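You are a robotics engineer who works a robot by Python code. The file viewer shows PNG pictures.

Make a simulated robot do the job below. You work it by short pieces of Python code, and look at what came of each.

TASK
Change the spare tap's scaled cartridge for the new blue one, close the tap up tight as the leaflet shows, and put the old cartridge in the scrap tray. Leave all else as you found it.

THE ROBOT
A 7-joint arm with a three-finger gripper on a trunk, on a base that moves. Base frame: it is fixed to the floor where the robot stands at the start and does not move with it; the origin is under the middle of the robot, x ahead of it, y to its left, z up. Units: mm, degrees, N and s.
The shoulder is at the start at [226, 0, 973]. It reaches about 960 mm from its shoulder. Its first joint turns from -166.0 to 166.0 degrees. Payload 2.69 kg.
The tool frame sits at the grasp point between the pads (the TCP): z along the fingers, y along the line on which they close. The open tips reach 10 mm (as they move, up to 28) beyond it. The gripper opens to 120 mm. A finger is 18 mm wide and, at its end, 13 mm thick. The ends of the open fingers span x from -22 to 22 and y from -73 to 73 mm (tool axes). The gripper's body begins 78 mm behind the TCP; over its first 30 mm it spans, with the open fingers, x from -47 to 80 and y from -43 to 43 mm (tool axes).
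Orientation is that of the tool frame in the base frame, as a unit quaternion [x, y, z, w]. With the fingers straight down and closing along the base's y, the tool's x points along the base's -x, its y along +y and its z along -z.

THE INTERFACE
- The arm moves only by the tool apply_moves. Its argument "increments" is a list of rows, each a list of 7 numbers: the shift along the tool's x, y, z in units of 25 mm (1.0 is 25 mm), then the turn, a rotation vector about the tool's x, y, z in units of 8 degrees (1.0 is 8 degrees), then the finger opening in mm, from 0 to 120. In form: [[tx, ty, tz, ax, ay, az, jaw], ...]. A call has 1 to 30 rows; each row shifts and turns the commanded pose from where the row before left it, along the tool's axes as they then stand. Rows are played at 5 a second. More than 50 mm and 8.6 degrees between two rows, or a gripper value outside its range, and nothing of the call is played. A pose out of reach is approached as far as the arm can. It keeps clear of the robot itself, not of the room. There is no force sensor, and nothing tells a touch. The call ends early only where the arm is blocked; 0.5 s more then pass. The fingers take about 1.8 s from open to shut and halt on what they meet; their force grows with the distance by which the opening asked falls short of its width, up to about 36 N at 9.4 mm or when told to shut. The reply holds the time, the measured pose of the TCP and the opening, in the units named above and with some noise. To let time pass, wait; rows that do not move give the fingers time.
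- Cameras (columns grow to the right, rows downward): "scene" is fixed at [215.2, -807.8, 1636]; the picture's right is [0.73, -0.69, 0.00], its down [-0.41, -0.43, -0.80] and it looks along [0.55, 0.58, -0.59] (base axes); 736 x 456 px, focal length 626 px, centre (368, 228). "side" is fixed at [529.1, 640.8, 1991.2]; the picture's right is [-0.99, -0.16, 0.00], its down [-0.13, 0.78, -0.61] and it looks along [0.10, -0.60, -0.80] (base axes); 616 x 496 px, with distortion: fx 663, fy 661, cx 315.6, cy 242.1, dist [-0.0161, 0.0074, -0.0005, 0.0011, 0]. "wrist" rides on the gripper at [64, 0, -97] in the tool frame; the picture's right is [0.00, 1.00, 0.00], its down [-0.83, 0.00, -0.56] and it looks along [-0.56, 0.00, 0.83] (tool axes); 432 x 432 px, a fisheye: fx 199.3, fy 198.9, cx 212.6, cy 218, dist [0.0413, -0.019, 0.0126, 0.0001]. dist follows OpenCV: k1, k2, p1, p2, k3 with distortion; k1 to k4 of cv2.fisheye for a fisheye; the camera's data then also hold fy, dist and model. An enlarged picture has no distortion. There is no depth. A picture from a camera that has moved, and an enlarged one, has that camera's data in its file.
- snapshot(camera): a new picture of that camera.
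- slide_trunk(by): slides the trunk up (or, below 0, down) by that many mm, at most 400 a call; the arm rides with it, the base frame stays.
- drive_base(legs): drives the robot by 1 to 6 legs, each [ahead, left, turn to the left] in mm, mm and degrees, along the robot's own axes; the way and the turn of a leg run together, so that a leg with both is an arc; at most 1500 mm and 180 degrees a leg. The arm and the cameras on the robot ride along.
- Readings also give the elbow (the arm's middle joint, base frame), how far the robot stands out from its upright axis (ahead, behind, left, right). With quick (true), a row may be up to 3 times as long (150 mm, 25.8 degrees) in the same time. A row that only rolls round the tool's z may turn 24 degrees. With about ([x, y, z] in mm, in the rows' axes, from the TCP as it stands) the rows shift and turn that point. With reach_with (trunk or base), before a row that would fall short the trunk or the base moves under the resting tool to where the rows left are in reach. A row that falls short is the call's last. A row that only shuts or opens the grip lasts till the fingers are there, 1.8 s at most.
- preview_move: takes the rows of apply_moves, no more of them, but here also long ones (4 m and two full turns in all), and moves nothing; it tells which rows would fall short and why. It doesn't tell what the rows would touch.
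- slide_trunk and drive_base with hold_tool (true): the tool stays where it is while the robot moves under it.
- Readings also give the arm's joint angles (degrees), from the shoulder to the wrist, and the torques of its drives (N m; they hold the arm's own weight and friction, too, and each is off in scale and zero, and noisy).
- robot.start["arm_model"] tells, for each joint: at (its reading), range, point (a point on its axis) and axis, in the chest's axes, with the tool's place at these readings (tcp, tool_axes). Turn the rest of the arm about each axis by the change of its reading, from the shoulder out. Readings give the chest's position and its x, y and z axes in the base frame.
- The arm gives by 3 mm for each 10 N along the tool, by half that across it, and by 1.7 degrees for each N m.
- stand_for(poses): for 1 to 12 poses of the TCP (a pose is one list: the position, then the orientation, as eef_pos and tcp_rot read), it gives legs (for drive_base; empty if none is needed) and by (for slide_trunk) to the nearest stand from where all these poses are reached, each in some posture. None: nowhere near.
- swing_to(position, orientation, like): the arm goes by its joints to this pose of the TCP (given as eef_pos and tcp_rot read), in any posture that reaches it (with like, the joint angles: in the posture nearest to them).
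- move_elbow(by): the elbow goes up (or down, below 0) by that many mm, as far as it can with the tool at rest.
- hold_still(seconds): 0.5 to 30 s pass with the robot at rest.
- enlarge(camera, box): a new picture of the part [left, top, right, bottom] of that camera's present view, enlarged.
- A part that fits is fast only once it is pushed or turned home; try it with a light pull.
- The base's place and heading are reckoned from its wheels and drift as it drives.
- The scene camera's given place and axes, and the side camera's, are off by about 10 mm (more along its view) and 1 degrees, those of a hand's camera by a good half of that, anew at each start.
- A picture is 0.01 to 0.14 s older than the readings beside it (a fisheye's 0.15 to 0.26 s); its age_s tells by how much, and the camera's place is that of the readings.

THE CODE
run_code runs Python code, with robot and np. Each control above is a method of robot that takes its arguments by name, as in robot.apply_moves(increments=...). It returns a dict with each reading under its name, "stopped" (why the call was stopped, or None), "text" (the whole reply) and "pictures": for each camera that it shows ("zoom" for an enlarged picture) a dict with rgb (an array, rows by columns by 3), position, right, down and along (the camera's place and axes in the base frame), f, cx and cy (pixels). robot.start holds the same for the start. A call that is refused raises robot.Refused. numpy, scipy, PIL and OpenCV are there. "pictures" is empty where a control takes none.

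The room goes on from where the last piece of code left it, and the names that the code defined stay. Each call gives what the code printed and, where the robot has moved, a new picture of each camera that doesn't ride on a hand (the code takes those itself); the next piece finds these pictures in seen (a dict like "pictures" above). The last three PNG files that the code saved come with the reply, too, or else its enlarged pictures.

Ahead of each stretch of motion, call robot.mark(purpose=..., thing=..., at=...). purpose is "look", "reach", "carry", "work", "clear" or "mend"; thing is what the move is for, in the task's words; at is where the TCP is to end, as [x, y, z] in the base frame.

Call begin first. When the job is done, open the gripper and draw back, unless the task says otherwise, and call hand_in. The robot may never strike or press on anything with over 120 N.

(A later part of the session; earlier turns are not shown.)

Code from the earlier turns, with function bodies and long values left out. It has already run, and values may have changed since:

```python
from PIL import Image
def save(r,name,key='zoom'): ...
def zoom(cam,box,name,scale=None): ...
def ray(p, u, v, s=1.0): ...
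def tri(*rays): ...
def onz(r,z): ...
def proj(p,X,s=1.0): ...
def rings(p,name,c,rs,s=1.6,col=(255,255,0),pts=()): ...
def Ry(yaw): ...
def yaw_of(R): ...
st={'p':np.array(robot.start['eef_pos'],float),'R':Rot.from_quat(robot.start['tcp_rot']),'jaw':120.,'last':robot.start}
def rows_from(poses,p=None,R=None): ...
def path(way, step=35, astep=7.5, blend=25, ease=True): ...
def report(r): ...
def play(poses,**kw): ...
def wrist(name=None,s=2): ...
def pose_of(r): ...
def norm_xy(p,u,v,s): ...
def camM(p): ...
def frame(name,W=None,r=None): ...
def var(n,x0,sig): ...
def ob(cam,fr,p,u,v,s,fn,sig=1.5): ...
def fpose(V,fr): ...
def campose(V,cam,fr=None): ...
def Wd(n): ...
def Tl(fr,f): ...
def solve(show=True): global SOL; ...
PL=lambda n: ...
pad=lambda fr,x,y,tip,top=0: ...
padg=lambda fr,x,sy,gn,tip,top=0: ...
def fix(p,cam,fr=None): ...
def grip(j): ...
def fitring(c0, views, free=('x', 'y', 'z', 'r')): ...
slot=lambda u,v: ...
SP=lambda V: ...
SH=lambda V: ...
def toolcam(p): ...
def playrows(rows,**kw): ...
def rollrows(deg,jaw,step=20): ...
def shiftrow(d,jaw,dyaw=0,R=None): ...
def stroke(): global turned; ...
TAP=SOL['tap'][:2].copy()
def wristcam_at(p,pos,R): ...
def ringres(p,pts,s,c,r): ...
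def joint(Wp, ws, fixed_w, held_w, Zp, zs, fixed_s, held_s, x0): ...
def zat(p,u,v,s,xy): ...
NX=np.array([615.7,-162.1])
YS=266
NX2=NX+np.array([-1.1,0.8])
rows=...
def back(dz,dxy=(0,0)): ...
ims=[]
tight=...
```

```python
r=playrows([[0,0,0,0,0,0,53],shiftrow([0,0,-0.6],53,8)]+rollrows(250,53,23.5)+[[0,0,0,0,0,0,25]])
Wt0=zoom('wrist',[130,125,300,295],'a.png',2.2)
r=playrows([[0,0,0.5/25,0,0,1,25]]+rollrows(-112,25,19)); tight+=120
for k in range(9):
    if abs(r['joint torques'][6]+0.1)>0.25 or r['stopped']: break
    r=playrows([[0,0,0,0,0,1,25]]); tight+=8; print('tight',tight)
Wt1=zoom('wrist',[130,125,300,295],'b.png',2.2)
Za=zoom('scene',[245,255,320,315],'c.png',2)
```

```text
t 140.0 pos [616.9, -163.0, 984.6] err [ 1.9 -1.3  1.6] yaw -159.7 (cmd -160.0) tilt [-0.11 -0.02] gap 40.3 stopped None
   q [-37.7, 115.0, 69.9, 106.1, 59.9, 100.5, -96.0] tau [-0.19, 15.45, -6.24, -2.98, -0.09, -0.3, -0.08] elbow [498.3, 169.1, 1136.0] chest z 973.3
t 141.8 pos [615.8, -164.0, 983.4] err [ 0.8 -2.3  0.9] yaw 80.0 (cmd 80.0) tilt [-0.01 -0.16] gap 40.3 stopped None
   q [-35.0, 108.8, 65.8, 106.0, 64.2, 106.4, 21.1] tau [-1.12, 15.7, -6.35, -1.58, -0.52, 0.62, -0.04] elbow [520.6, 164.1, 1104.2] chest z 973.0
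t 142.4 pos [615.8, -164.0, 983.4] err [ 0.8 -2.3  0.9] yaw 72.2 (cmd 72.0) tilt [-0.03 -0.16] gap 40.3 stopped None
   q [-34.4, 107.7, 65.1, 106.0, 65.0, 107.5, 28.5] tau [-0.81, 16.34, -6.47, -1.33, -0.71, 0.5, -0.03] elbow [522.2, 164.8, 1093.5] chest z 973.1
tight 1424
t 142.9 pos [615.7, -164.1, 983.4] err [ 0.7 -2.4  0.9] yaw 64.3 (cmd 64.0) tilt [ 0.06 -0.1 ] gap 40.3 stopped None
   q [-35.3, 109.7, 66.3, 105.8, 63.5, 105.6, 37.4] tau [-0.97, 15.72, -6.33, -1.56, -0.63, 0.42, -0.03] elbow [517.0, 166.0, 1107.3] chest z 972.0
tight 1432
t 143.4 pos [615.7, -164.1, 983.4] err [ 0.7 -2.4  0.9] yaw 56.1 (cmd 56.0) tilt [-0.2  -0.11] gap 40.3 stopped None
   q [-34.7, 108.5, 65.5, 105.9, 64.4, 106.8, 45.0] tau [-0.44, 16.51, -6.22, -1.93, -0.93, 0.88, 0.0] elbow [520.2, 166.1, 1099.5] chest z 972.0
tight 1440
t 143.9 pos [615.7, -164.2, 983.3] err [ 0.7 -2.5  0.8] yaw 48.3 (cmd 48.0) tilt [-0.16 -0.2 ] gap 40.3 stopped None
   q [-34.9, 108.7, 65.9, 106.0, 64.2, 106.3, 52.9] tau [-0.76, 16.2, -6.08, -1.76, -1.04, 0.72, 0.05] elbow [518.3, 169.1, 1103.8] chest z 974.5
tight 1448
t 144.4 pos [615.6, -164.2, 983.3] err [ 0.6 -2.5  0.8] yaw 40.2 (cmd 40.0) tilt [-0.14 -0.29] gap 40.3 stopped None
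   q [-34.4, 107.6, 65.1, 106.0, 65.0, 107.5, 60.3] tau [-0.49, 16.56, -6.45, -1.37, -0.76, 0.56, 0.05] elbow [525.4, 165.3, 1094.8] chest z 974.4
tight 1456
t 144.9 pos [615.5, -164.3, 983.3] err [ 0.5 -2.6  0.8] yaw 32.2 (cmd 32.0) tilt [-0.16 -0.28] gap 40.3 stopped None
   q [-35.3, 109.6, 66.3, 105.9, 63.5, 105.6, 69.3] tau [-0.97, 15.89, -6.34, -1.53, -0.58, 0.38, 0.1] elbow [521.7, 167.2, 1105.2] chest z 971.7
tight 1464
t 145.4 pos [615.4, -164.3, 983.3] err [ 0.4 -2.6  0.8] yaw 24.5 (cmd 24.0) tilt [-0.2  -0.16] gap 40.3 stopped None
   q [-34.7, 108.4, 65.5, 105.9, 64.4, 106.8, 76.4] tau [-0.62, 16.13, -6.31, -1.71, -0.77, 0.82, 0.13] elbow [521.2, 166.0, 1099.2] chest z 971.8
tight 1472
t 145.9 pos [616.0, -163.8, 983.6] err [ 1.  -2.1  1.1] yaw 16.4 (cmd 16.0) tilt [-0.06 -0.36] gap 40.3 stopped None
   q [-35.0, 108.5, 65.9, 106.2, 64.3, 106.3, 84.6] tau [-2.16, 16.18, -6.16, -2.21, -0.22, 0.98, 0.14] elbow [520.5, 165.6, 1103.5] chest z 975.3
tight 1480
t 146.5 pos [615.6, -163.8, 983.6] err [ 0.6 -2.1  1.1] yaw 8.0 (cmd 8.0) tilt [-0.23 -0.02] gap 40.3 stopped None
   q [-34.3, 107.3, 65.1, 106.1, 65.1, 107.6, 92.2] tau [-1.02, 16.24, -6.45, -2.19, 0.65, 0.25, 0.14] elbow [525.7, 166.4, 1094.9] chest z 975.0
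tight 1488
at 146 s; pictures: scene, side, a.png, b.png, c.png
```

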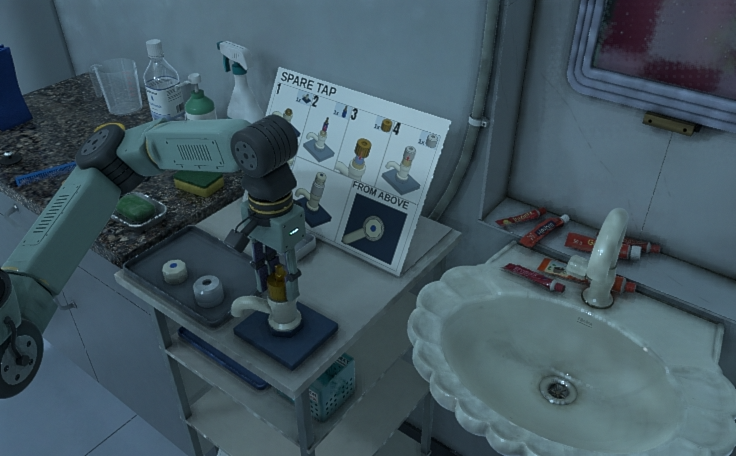

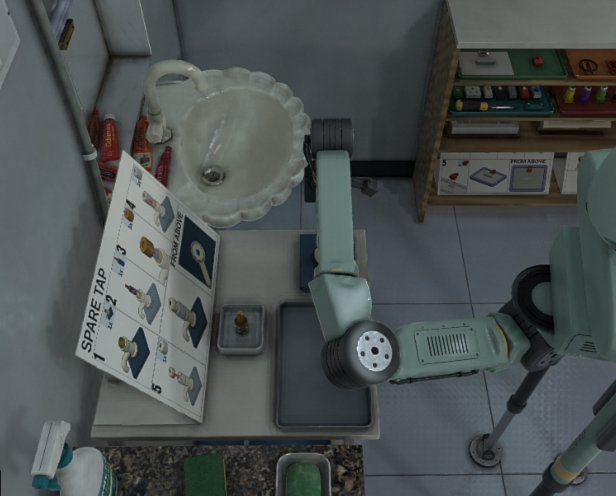

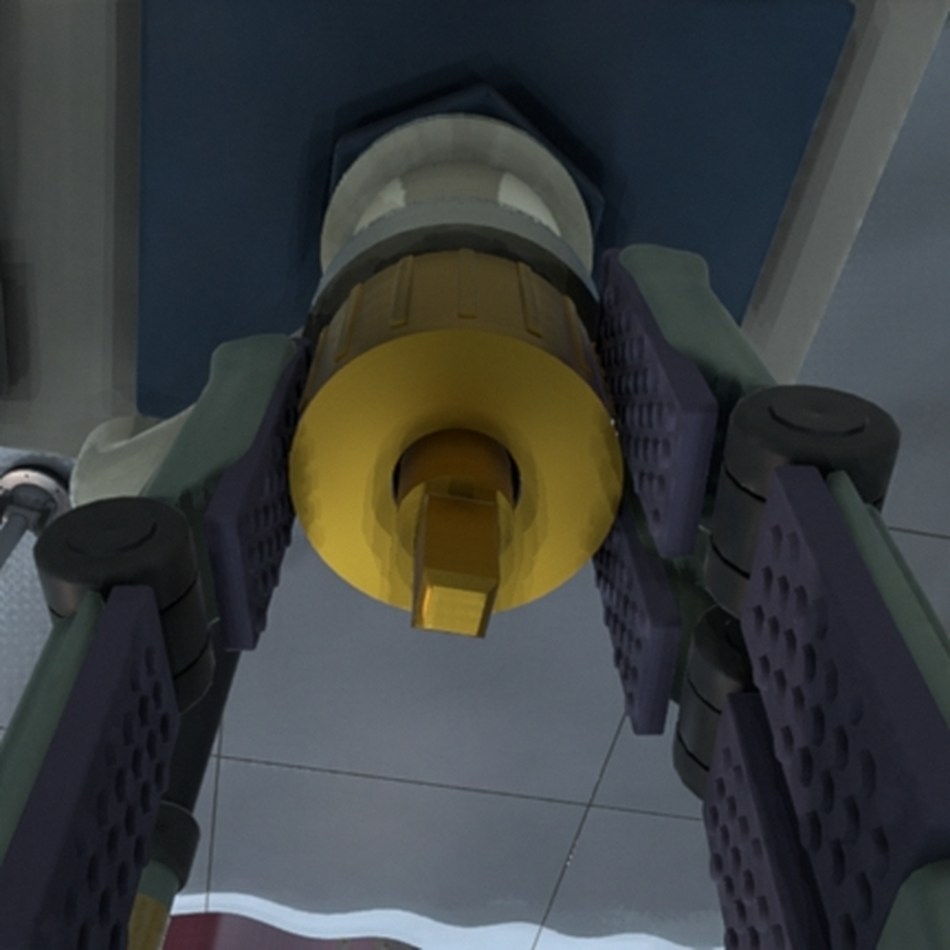

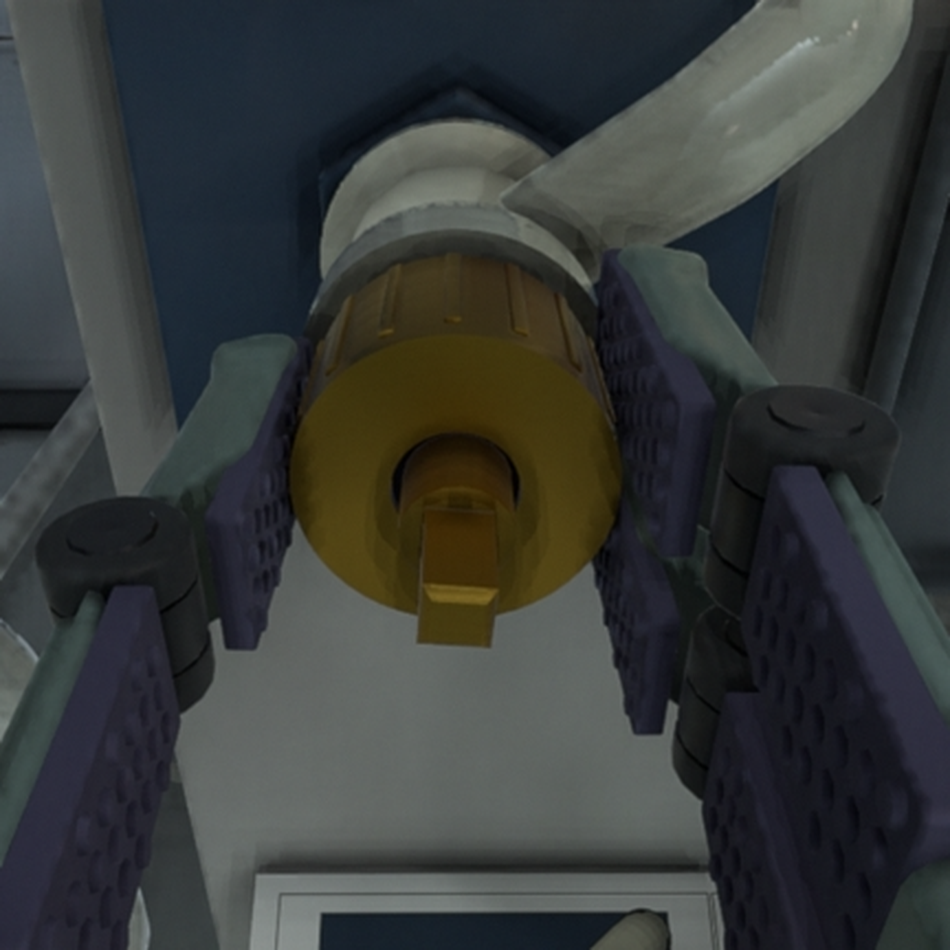

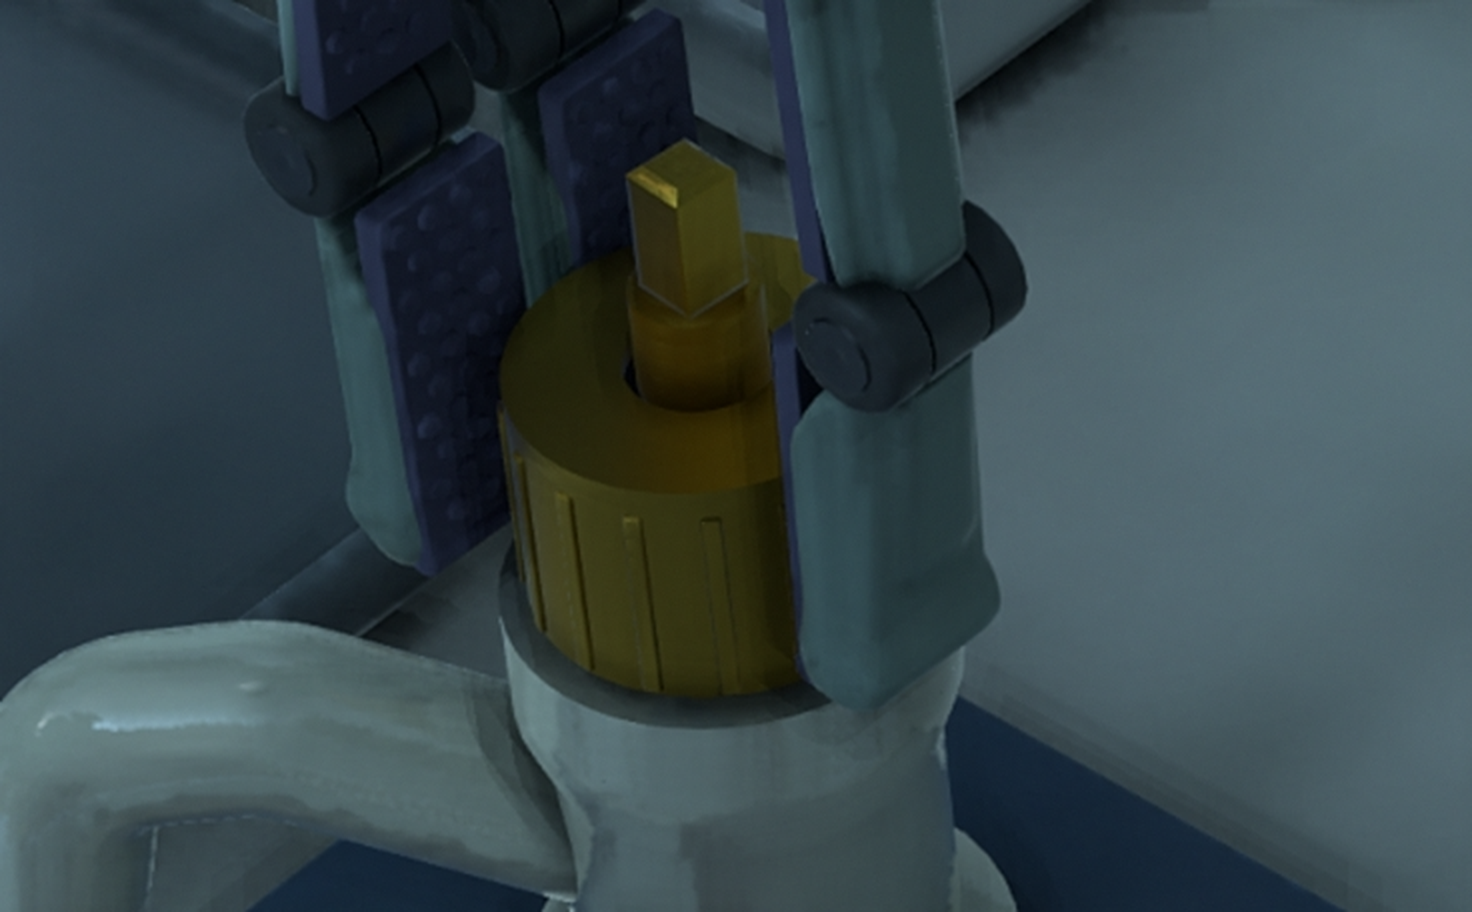

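```python
r=playrows([[0,0,0,0,0,0.75,0],[0,0,0,0,0,0.75,0]]); tight+=12
Wt2=zoom('wrist',[130,125,300,295],'b.png',2.2)
Zt=zoom('scene',[245,255,320,315],'c.png',2)
```

```text
t 147.2 pos [615.5, -161.7, 984.2] err [0.5 0.  1.7] yaw -3.7 (cmd -4.0) tilt [-0.23  0.12] gap 39.9 stopped None
   q [-34.9, 108.9, 66.0, 106.1, 64.0, 106.5, 104.6] tau [-1.04, 16.12, -6.3, -2.59, 0.66, 0.35, 0.17] elbow [518.3, 164.1, 1102.5] chest z 973.1
at 147 s; pictures: scene, side, b.png, c.png
```

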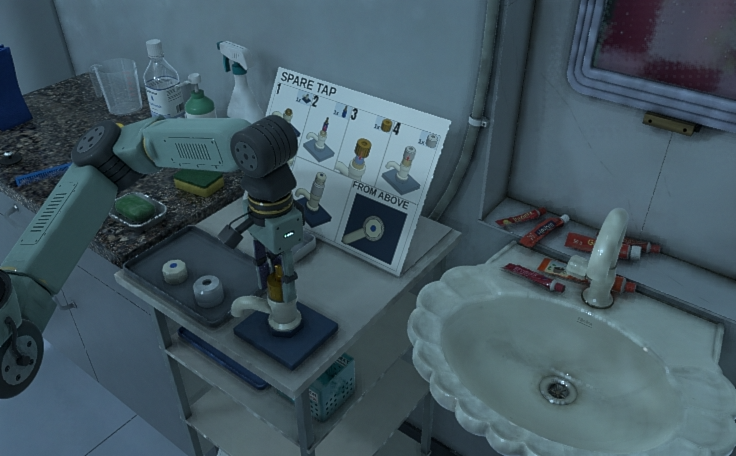

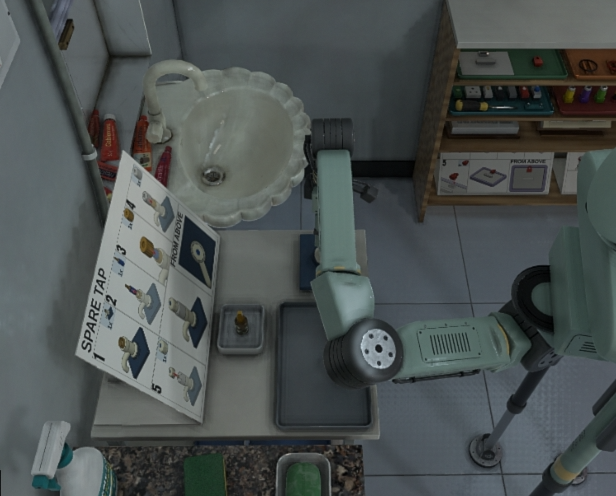

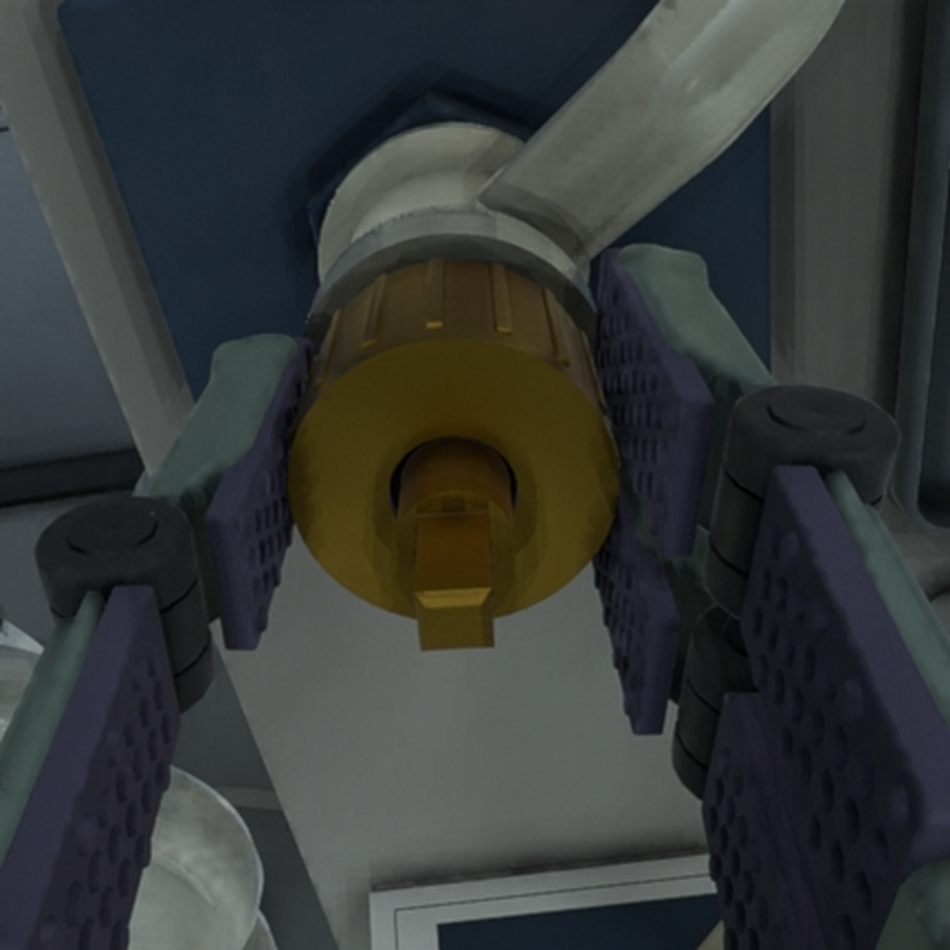

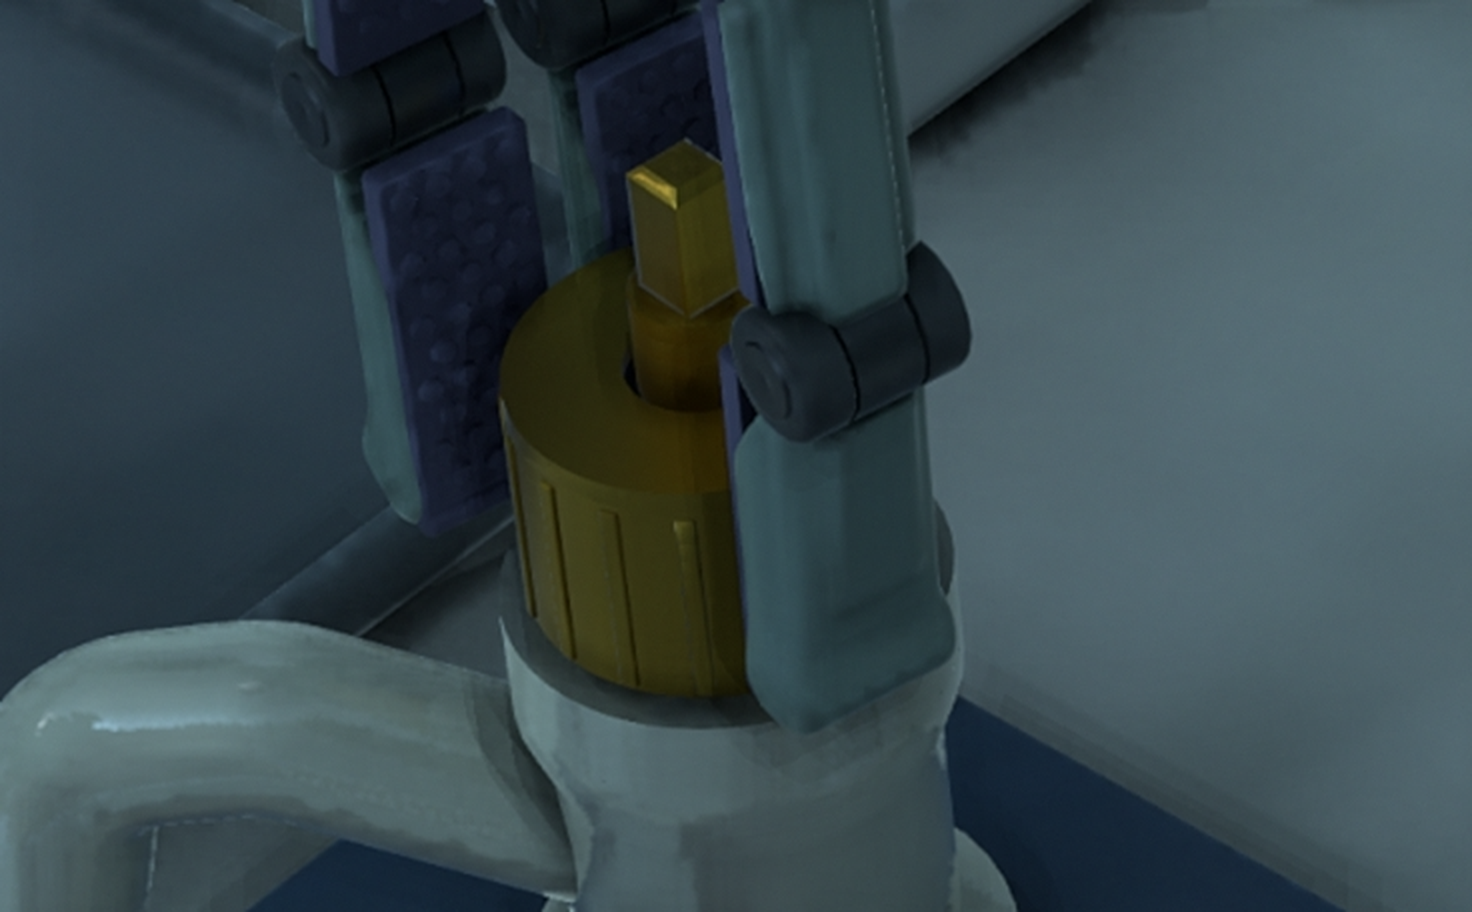

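```python
r=playrows([[0,0,0,0,0,0.75,0]]*3); tight+=18
Wt3=zoom('wrist',[130,125,300,295],'b.png',2.2)
Zt3=zoom('scene',[245,255,320,315],'c.png',2)
```

```text
t 148.1 pos [615.7, -161.3, 984.2] err [0.7 0.4 1.7] yaw -21.3 (cmd -22.0) tilt [-0.45  0.08] gap 39.9 stopped None
   q [-35.2, 109.5, 66.4, 105.9, 63.4, 106.0, 122.8] tau [-0.21, 15.98, -6.43, -3.06, 0.93, -0.09, 0.3] elbow [517.9, 165.8, 1108.0] chest z 973.3
at 148 s; pictures: scene, side, b.png, c.png
```

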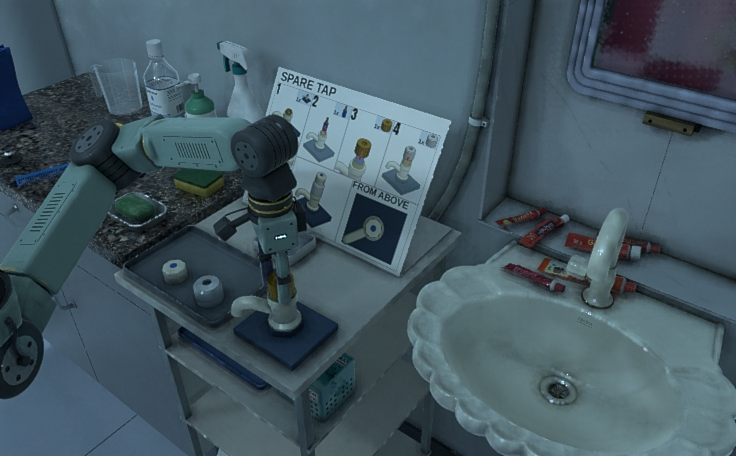

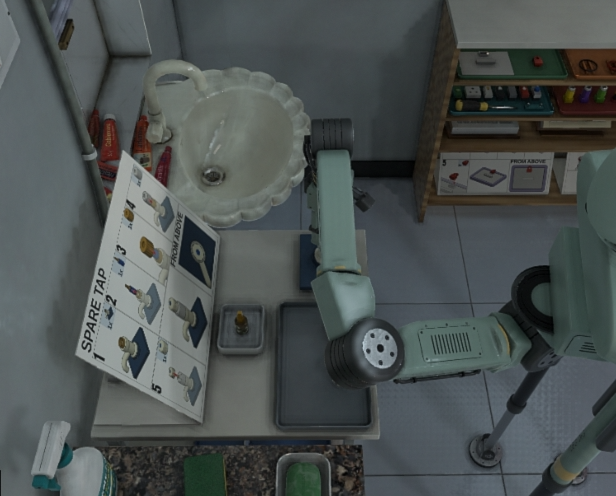

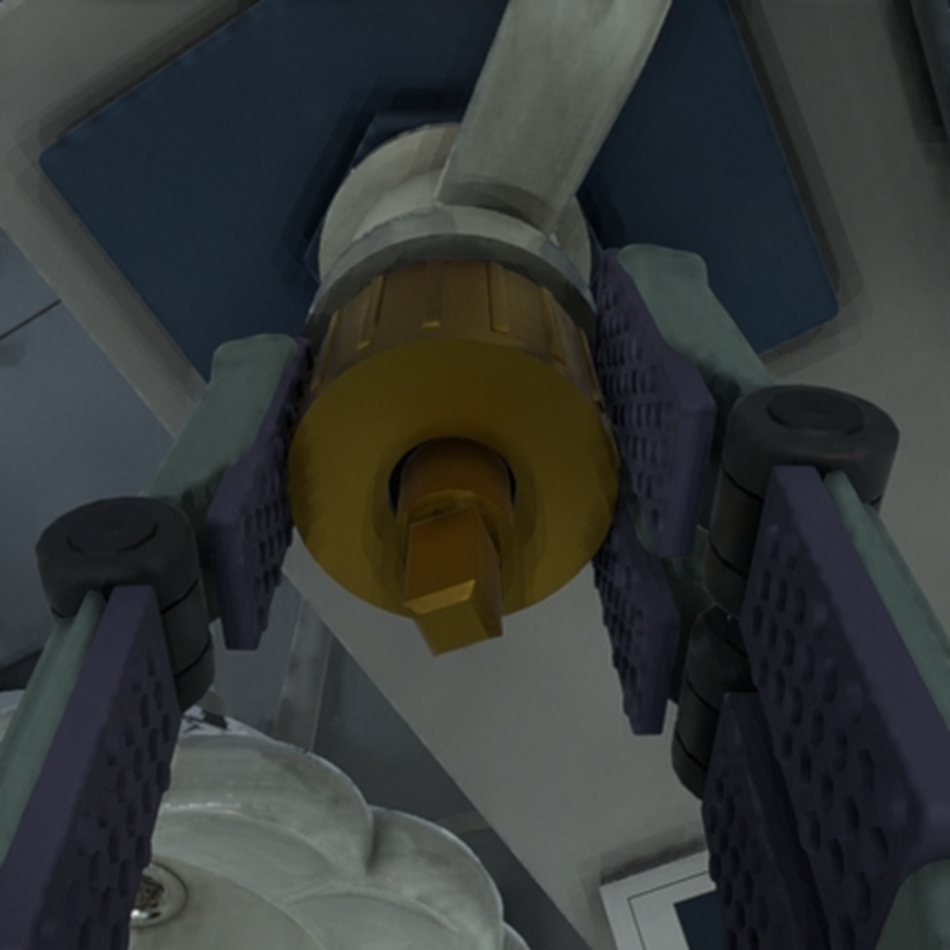

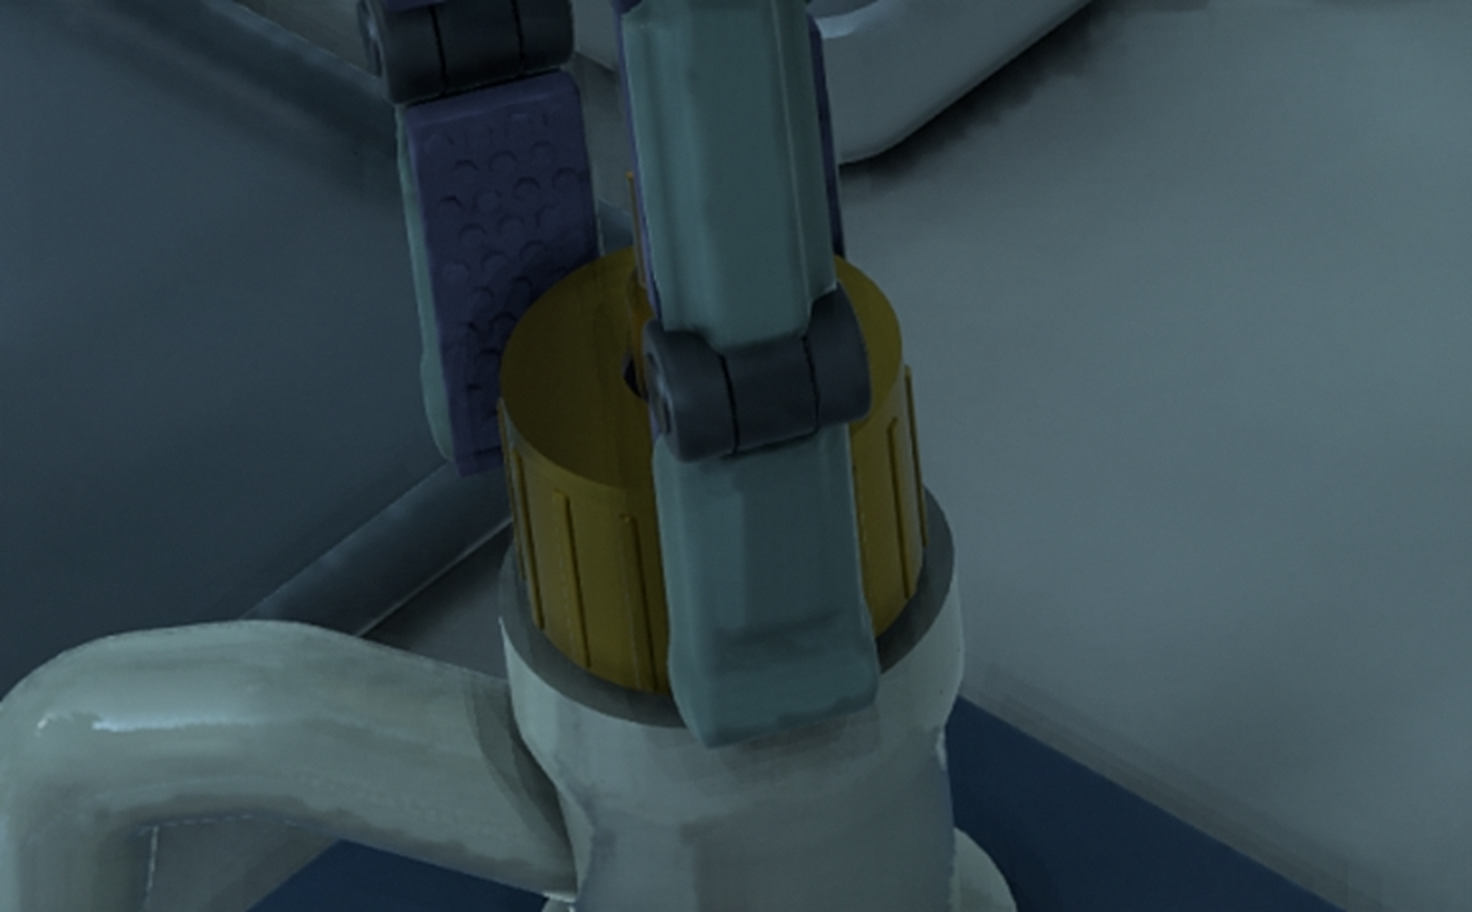

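```python
for k in range(4):
    r=playrows([[0,0,0,0,0,0.75,0]]); tight+=6
    if r['joint torques'][6]>0.55 or r['stopped']: break
Wt4=zoom('wrist',[130,125,300,295],'b.png',2.2)
Zt4=zoom('scene',[245,255,320,315],'c.png',2)
```

```text
t 148.7 pos [615.5, -162.6, 983.8] err [ 0.5 -0.9  1.3] yaw -27.3 (cmd -28.0) tilt [-0.28 -0.17] gap 39.9 stopped None
   q [-34.9, 108.4, 65.6, 106.1, 64.2, 106.8, 128.2] tau [-0.36, 16.37, -6.75, -2.35, 0.7, -0.52, 0.32] elbow [519.4, 168.0, 1101.1] chest z 973.3
t 149.2 pos [615.5, -162.5, 983.8] err [ 0.5 -0.8  1.3] yaw -33.1 (cmd -34.0) tilt [-0.33  0.1 ] gap 40.4 stopped None
   q [-34.3, 107.6, 65.1, 105.9, 64.7, 107.8, 133.5] tau [1.29, 16.36, -6.85, -2.38, 0.36, -0.66, 0.35] elbow [523.3, 165.7, 1098.6] chest z 973.3
t 149.7 pos [616.0, -162.6, 983.8] err [ 1.  -0.9  1.3] yaw -39.0 (cmd -40.0) tilt [-0.43  0.15] gap 40.4 stopped None
   q [-35.4, 110.0, 66.6, 105.8, 63.1, 105.6, 140.8] tau [1.16, 16.81, -6.53, -2.45, -0.04, -0.74, 0.35] elbow [520.8, 168.6, 1107.0] chest z 972.4
t 150.3 pos [615.7, -162.2, 984.9] err [ 0.7 -0.5  2.4] yaw -44.9 (cmd -46.0) tilt [-0.26 -0.02] gap 41.0 stopped None
   q [-35.0, 109.0, 65.9, 105.9, 63.9, 106.5, 146.2] tau [0.5, 16.11, -6.49, -2.09, -0.09, 0.06, 0.31] elbow [519.6, 164.8, 1103.8] chest z 972.4
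at 150 s; pictures: scene, side, b.png, c.png
```

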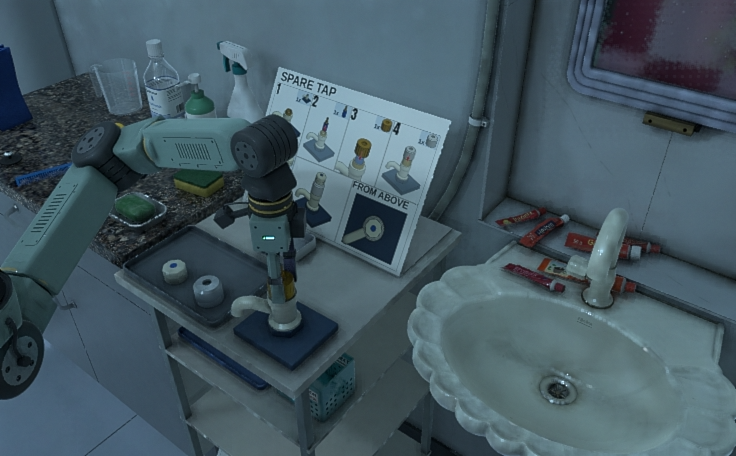

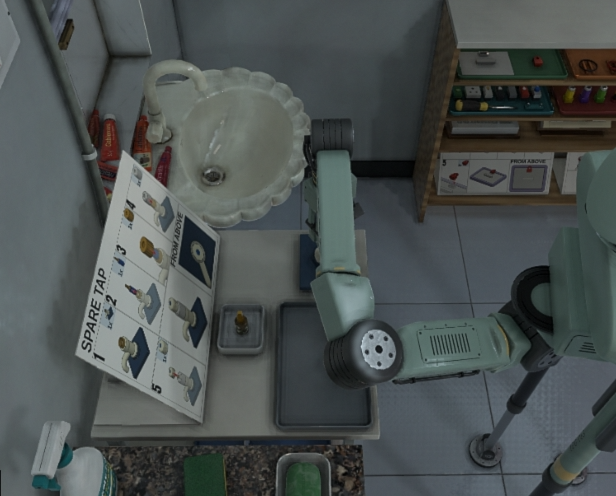

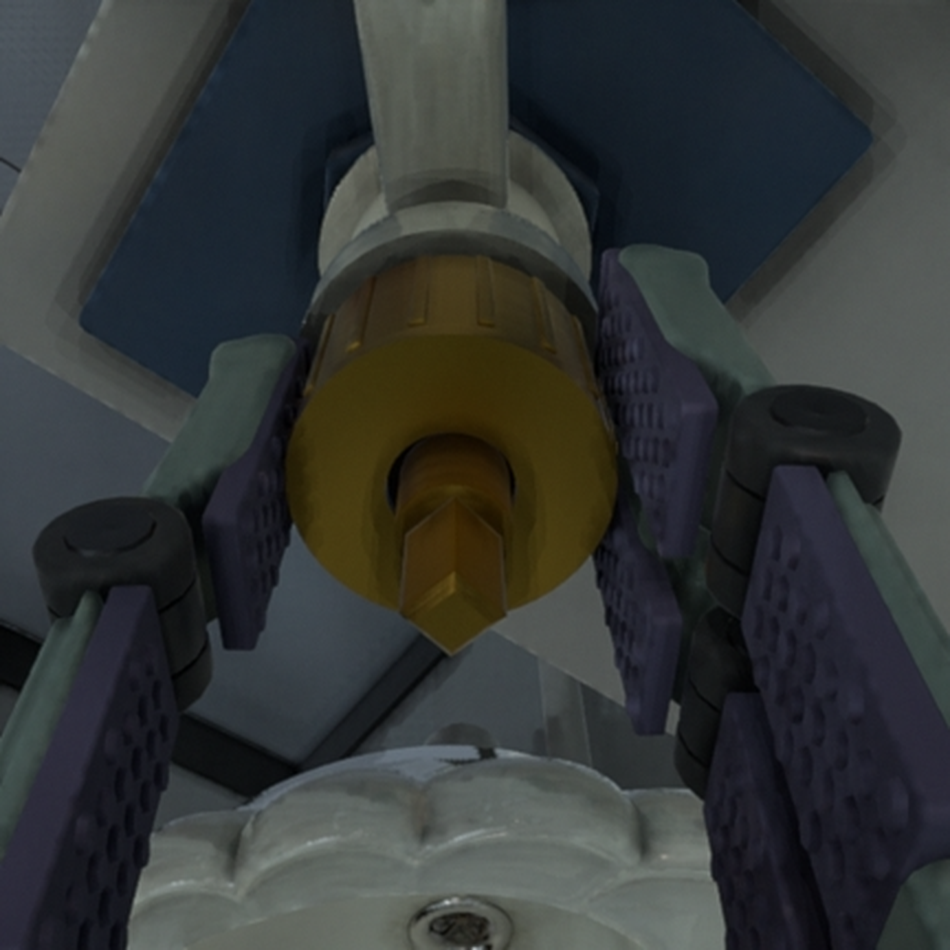

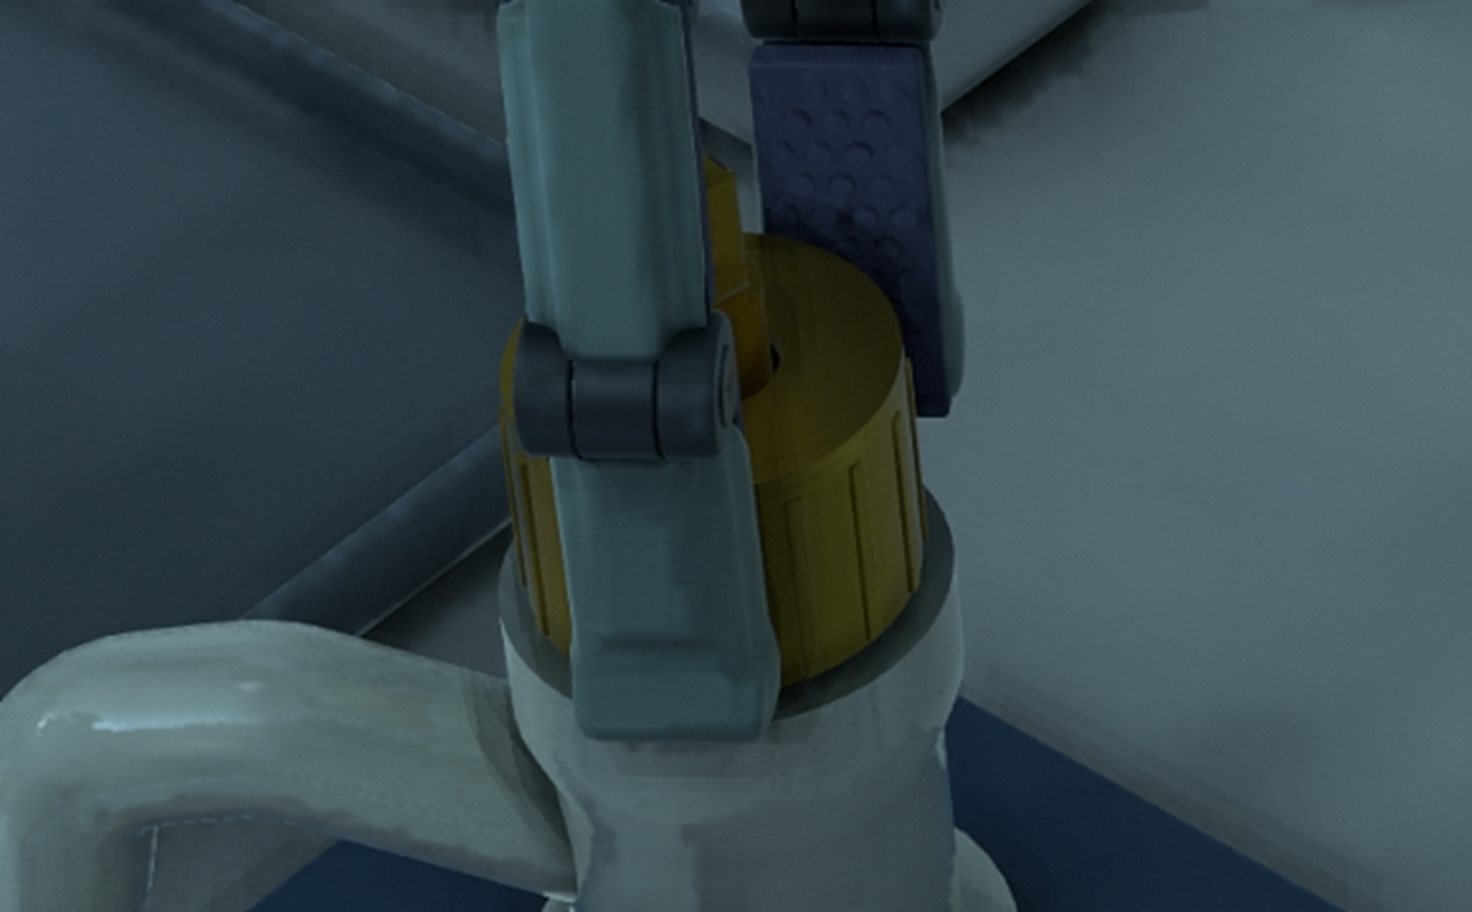

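```python
for k in range(2):
    r=playrows([[0,0,0,0,0,0.8,0]]); tight+=6.4
    Wk_=robot.enlarge(camera='wrist',box=[130,125,300,295])['pictures']['zoom']; Image.fromarray(Wk_['rgb'][90:310,110:310]).resize((800,880),Image.LANCZOS).save('ab'[k]+'.png')
    if r['joint torques'][6]>0.55 or r['stopped']: break
Zt5=zoom('scene',[245,255,320,315],'c.png',2)
```

```text
t 150.9 pos [616.9, -163.2, 984.4] err [ 1.9 -1.5  1.9] yaw -51.7 (cmd -52.4) tilt [-0.05 -0.1 ] gap 40.6 stopped None
   q [-34.4, 107.9, 65.2, 105.8, 64.7, 107.4, 152.3] tau [-0.55, 16.57, -6.44, -1.59, -0.48, 0.55, 0.21] elbow [520.8, 162.8, 1095.9] chest z 972.4
t 151.4 pos [616.1, -163.0, 983.7] err [ 1.1 -1.3  1.2] yaw -58.4 (cmd -58.8) tilt [ 0.09 -0.31] gap 40.6 stopped None
   q [-34.0, 106.8, 64.3, 106.1, 65.5, 108.4, 158.4] tau [-1.22, 16.51, -6.44, -1.82, 0.24, 0.52, 0.17] elbow [526.4, 163.2, 1091.6] chest z 972.4
at 151 s; pictures: scene, side, a.png, b.png, c.png
```

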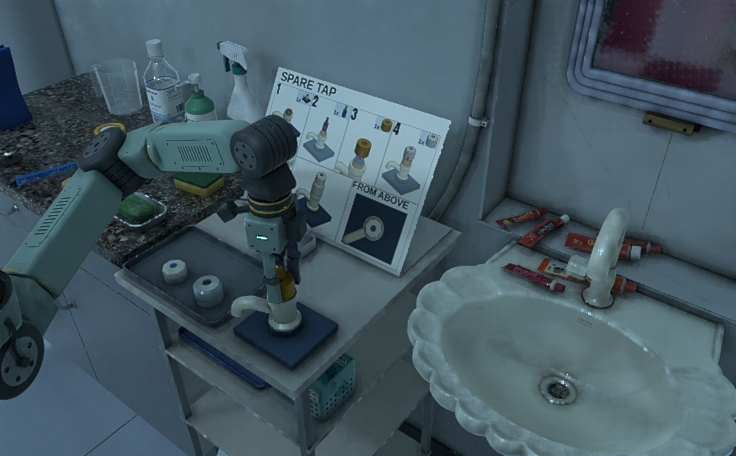

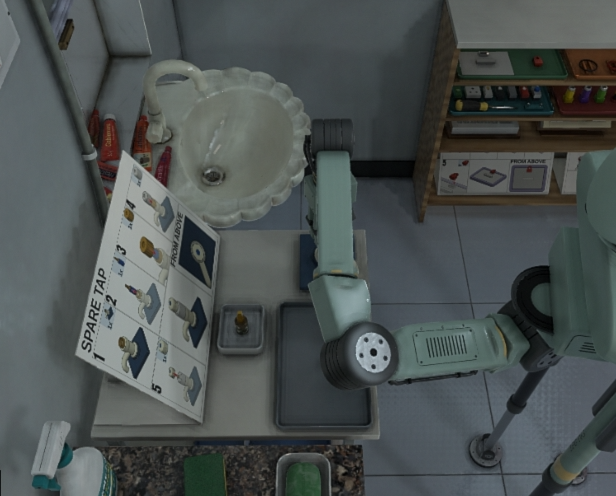

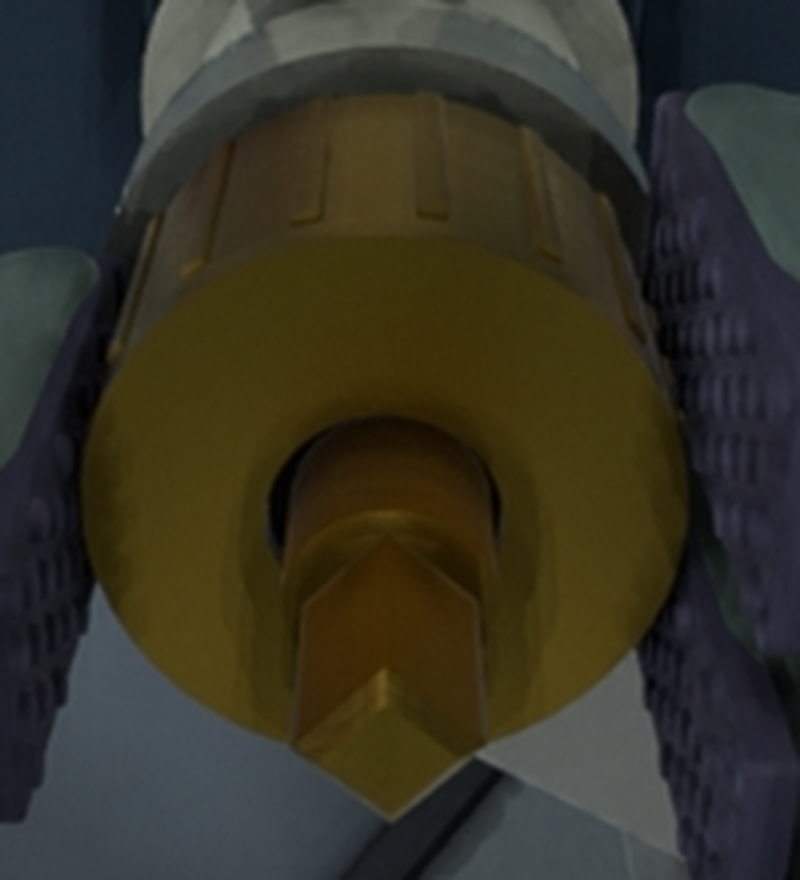

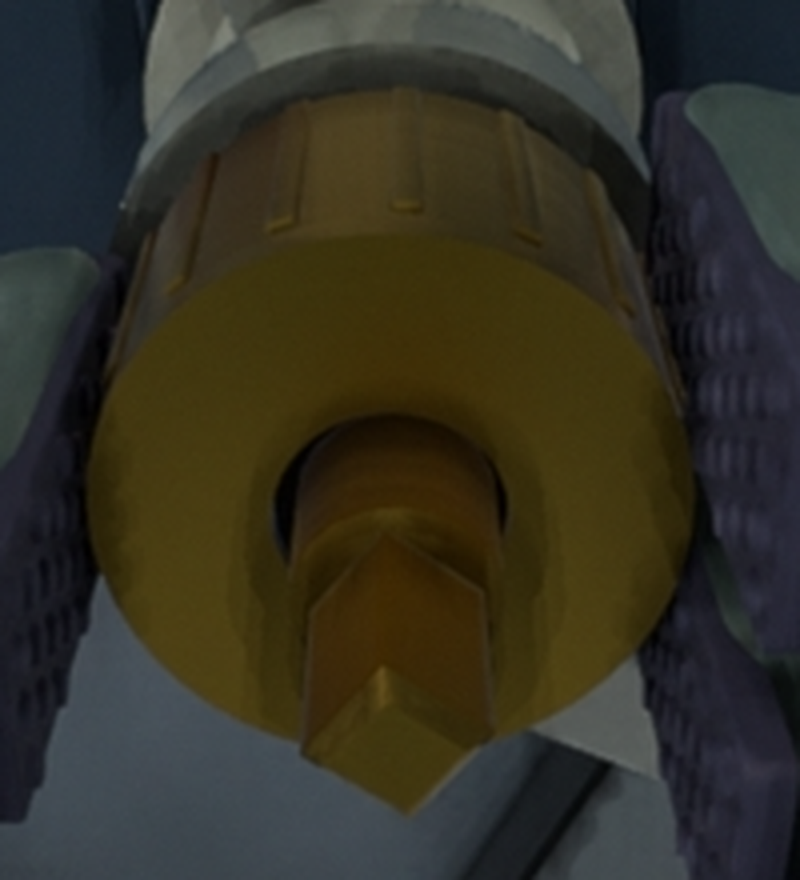

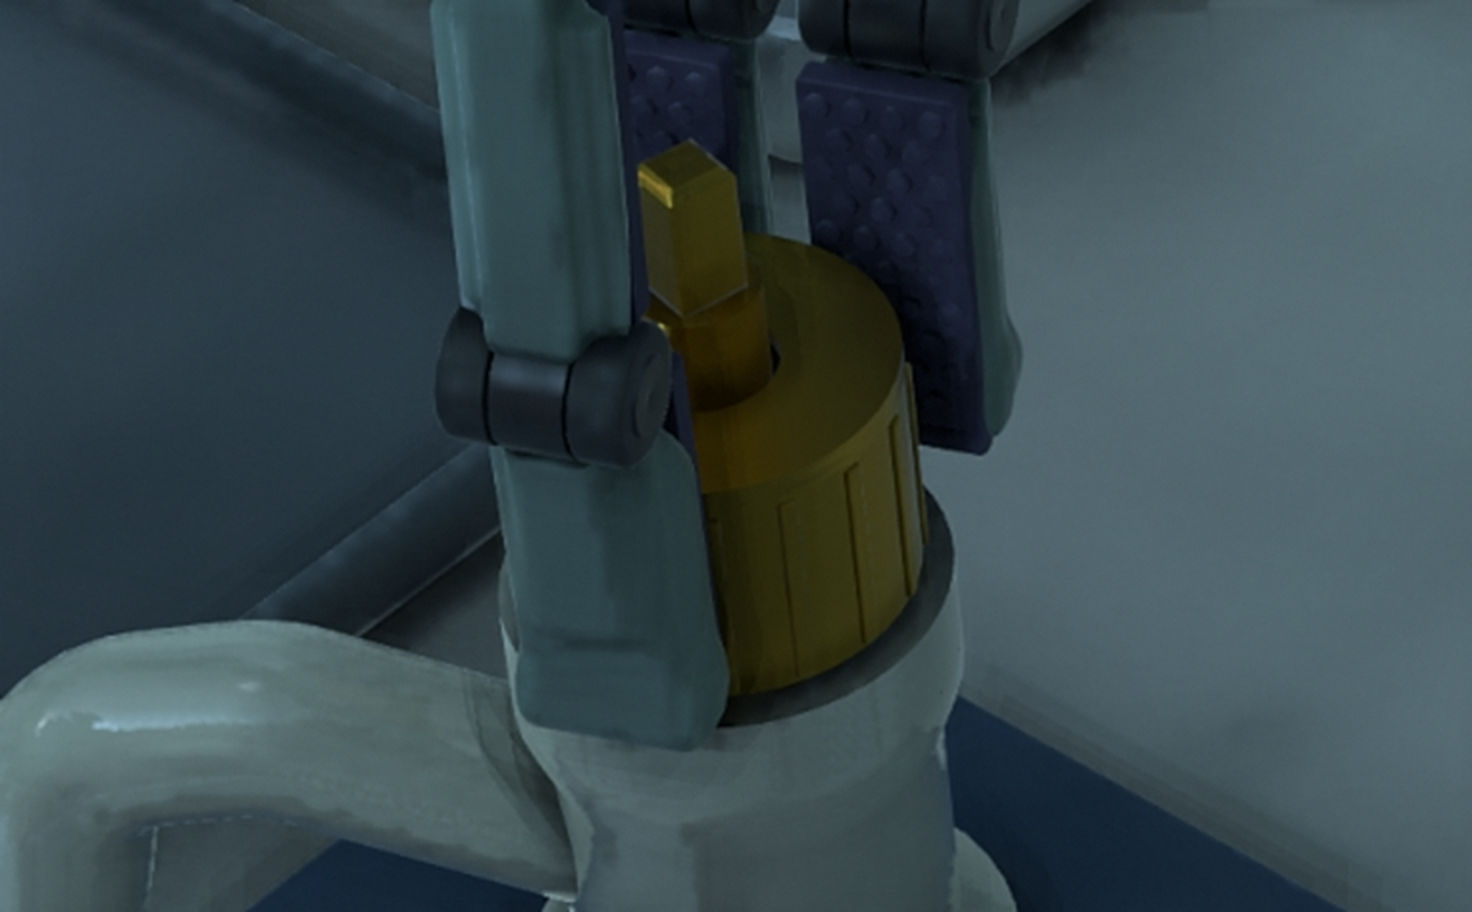

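```python
robot.mark(purpose='clear',thing="the spare tap's brass nut",at=[*map(float,TAP),1060])
r=playrows([[0,0,0,0,0,0,58]])
Zt6=zoom('scene',[245,255,320,315],'a.png',2)
Zs1=zoom('scene',[185,268,235,313],'b.png',2)
```

```text
t 152.1 pos [616.3, -160.7, 984.2] err [1.3 1.  1.7] yaw -58.8 (cmd -58.8) tilt [-0.11 -0.2 ] gap 57.5 stopped None
   q [-34.0, 106.7, 64.3, 106.0, 65.6, 108.5, 159.1] tau [-0.13, 16.57, -6.39, -1.85, -0.16, -0.16, -0.09] elbow [523.8, 166.3, 1090.9] chest z 972.4
at 152 s; pictures: scene, side, a.png, b.png
```

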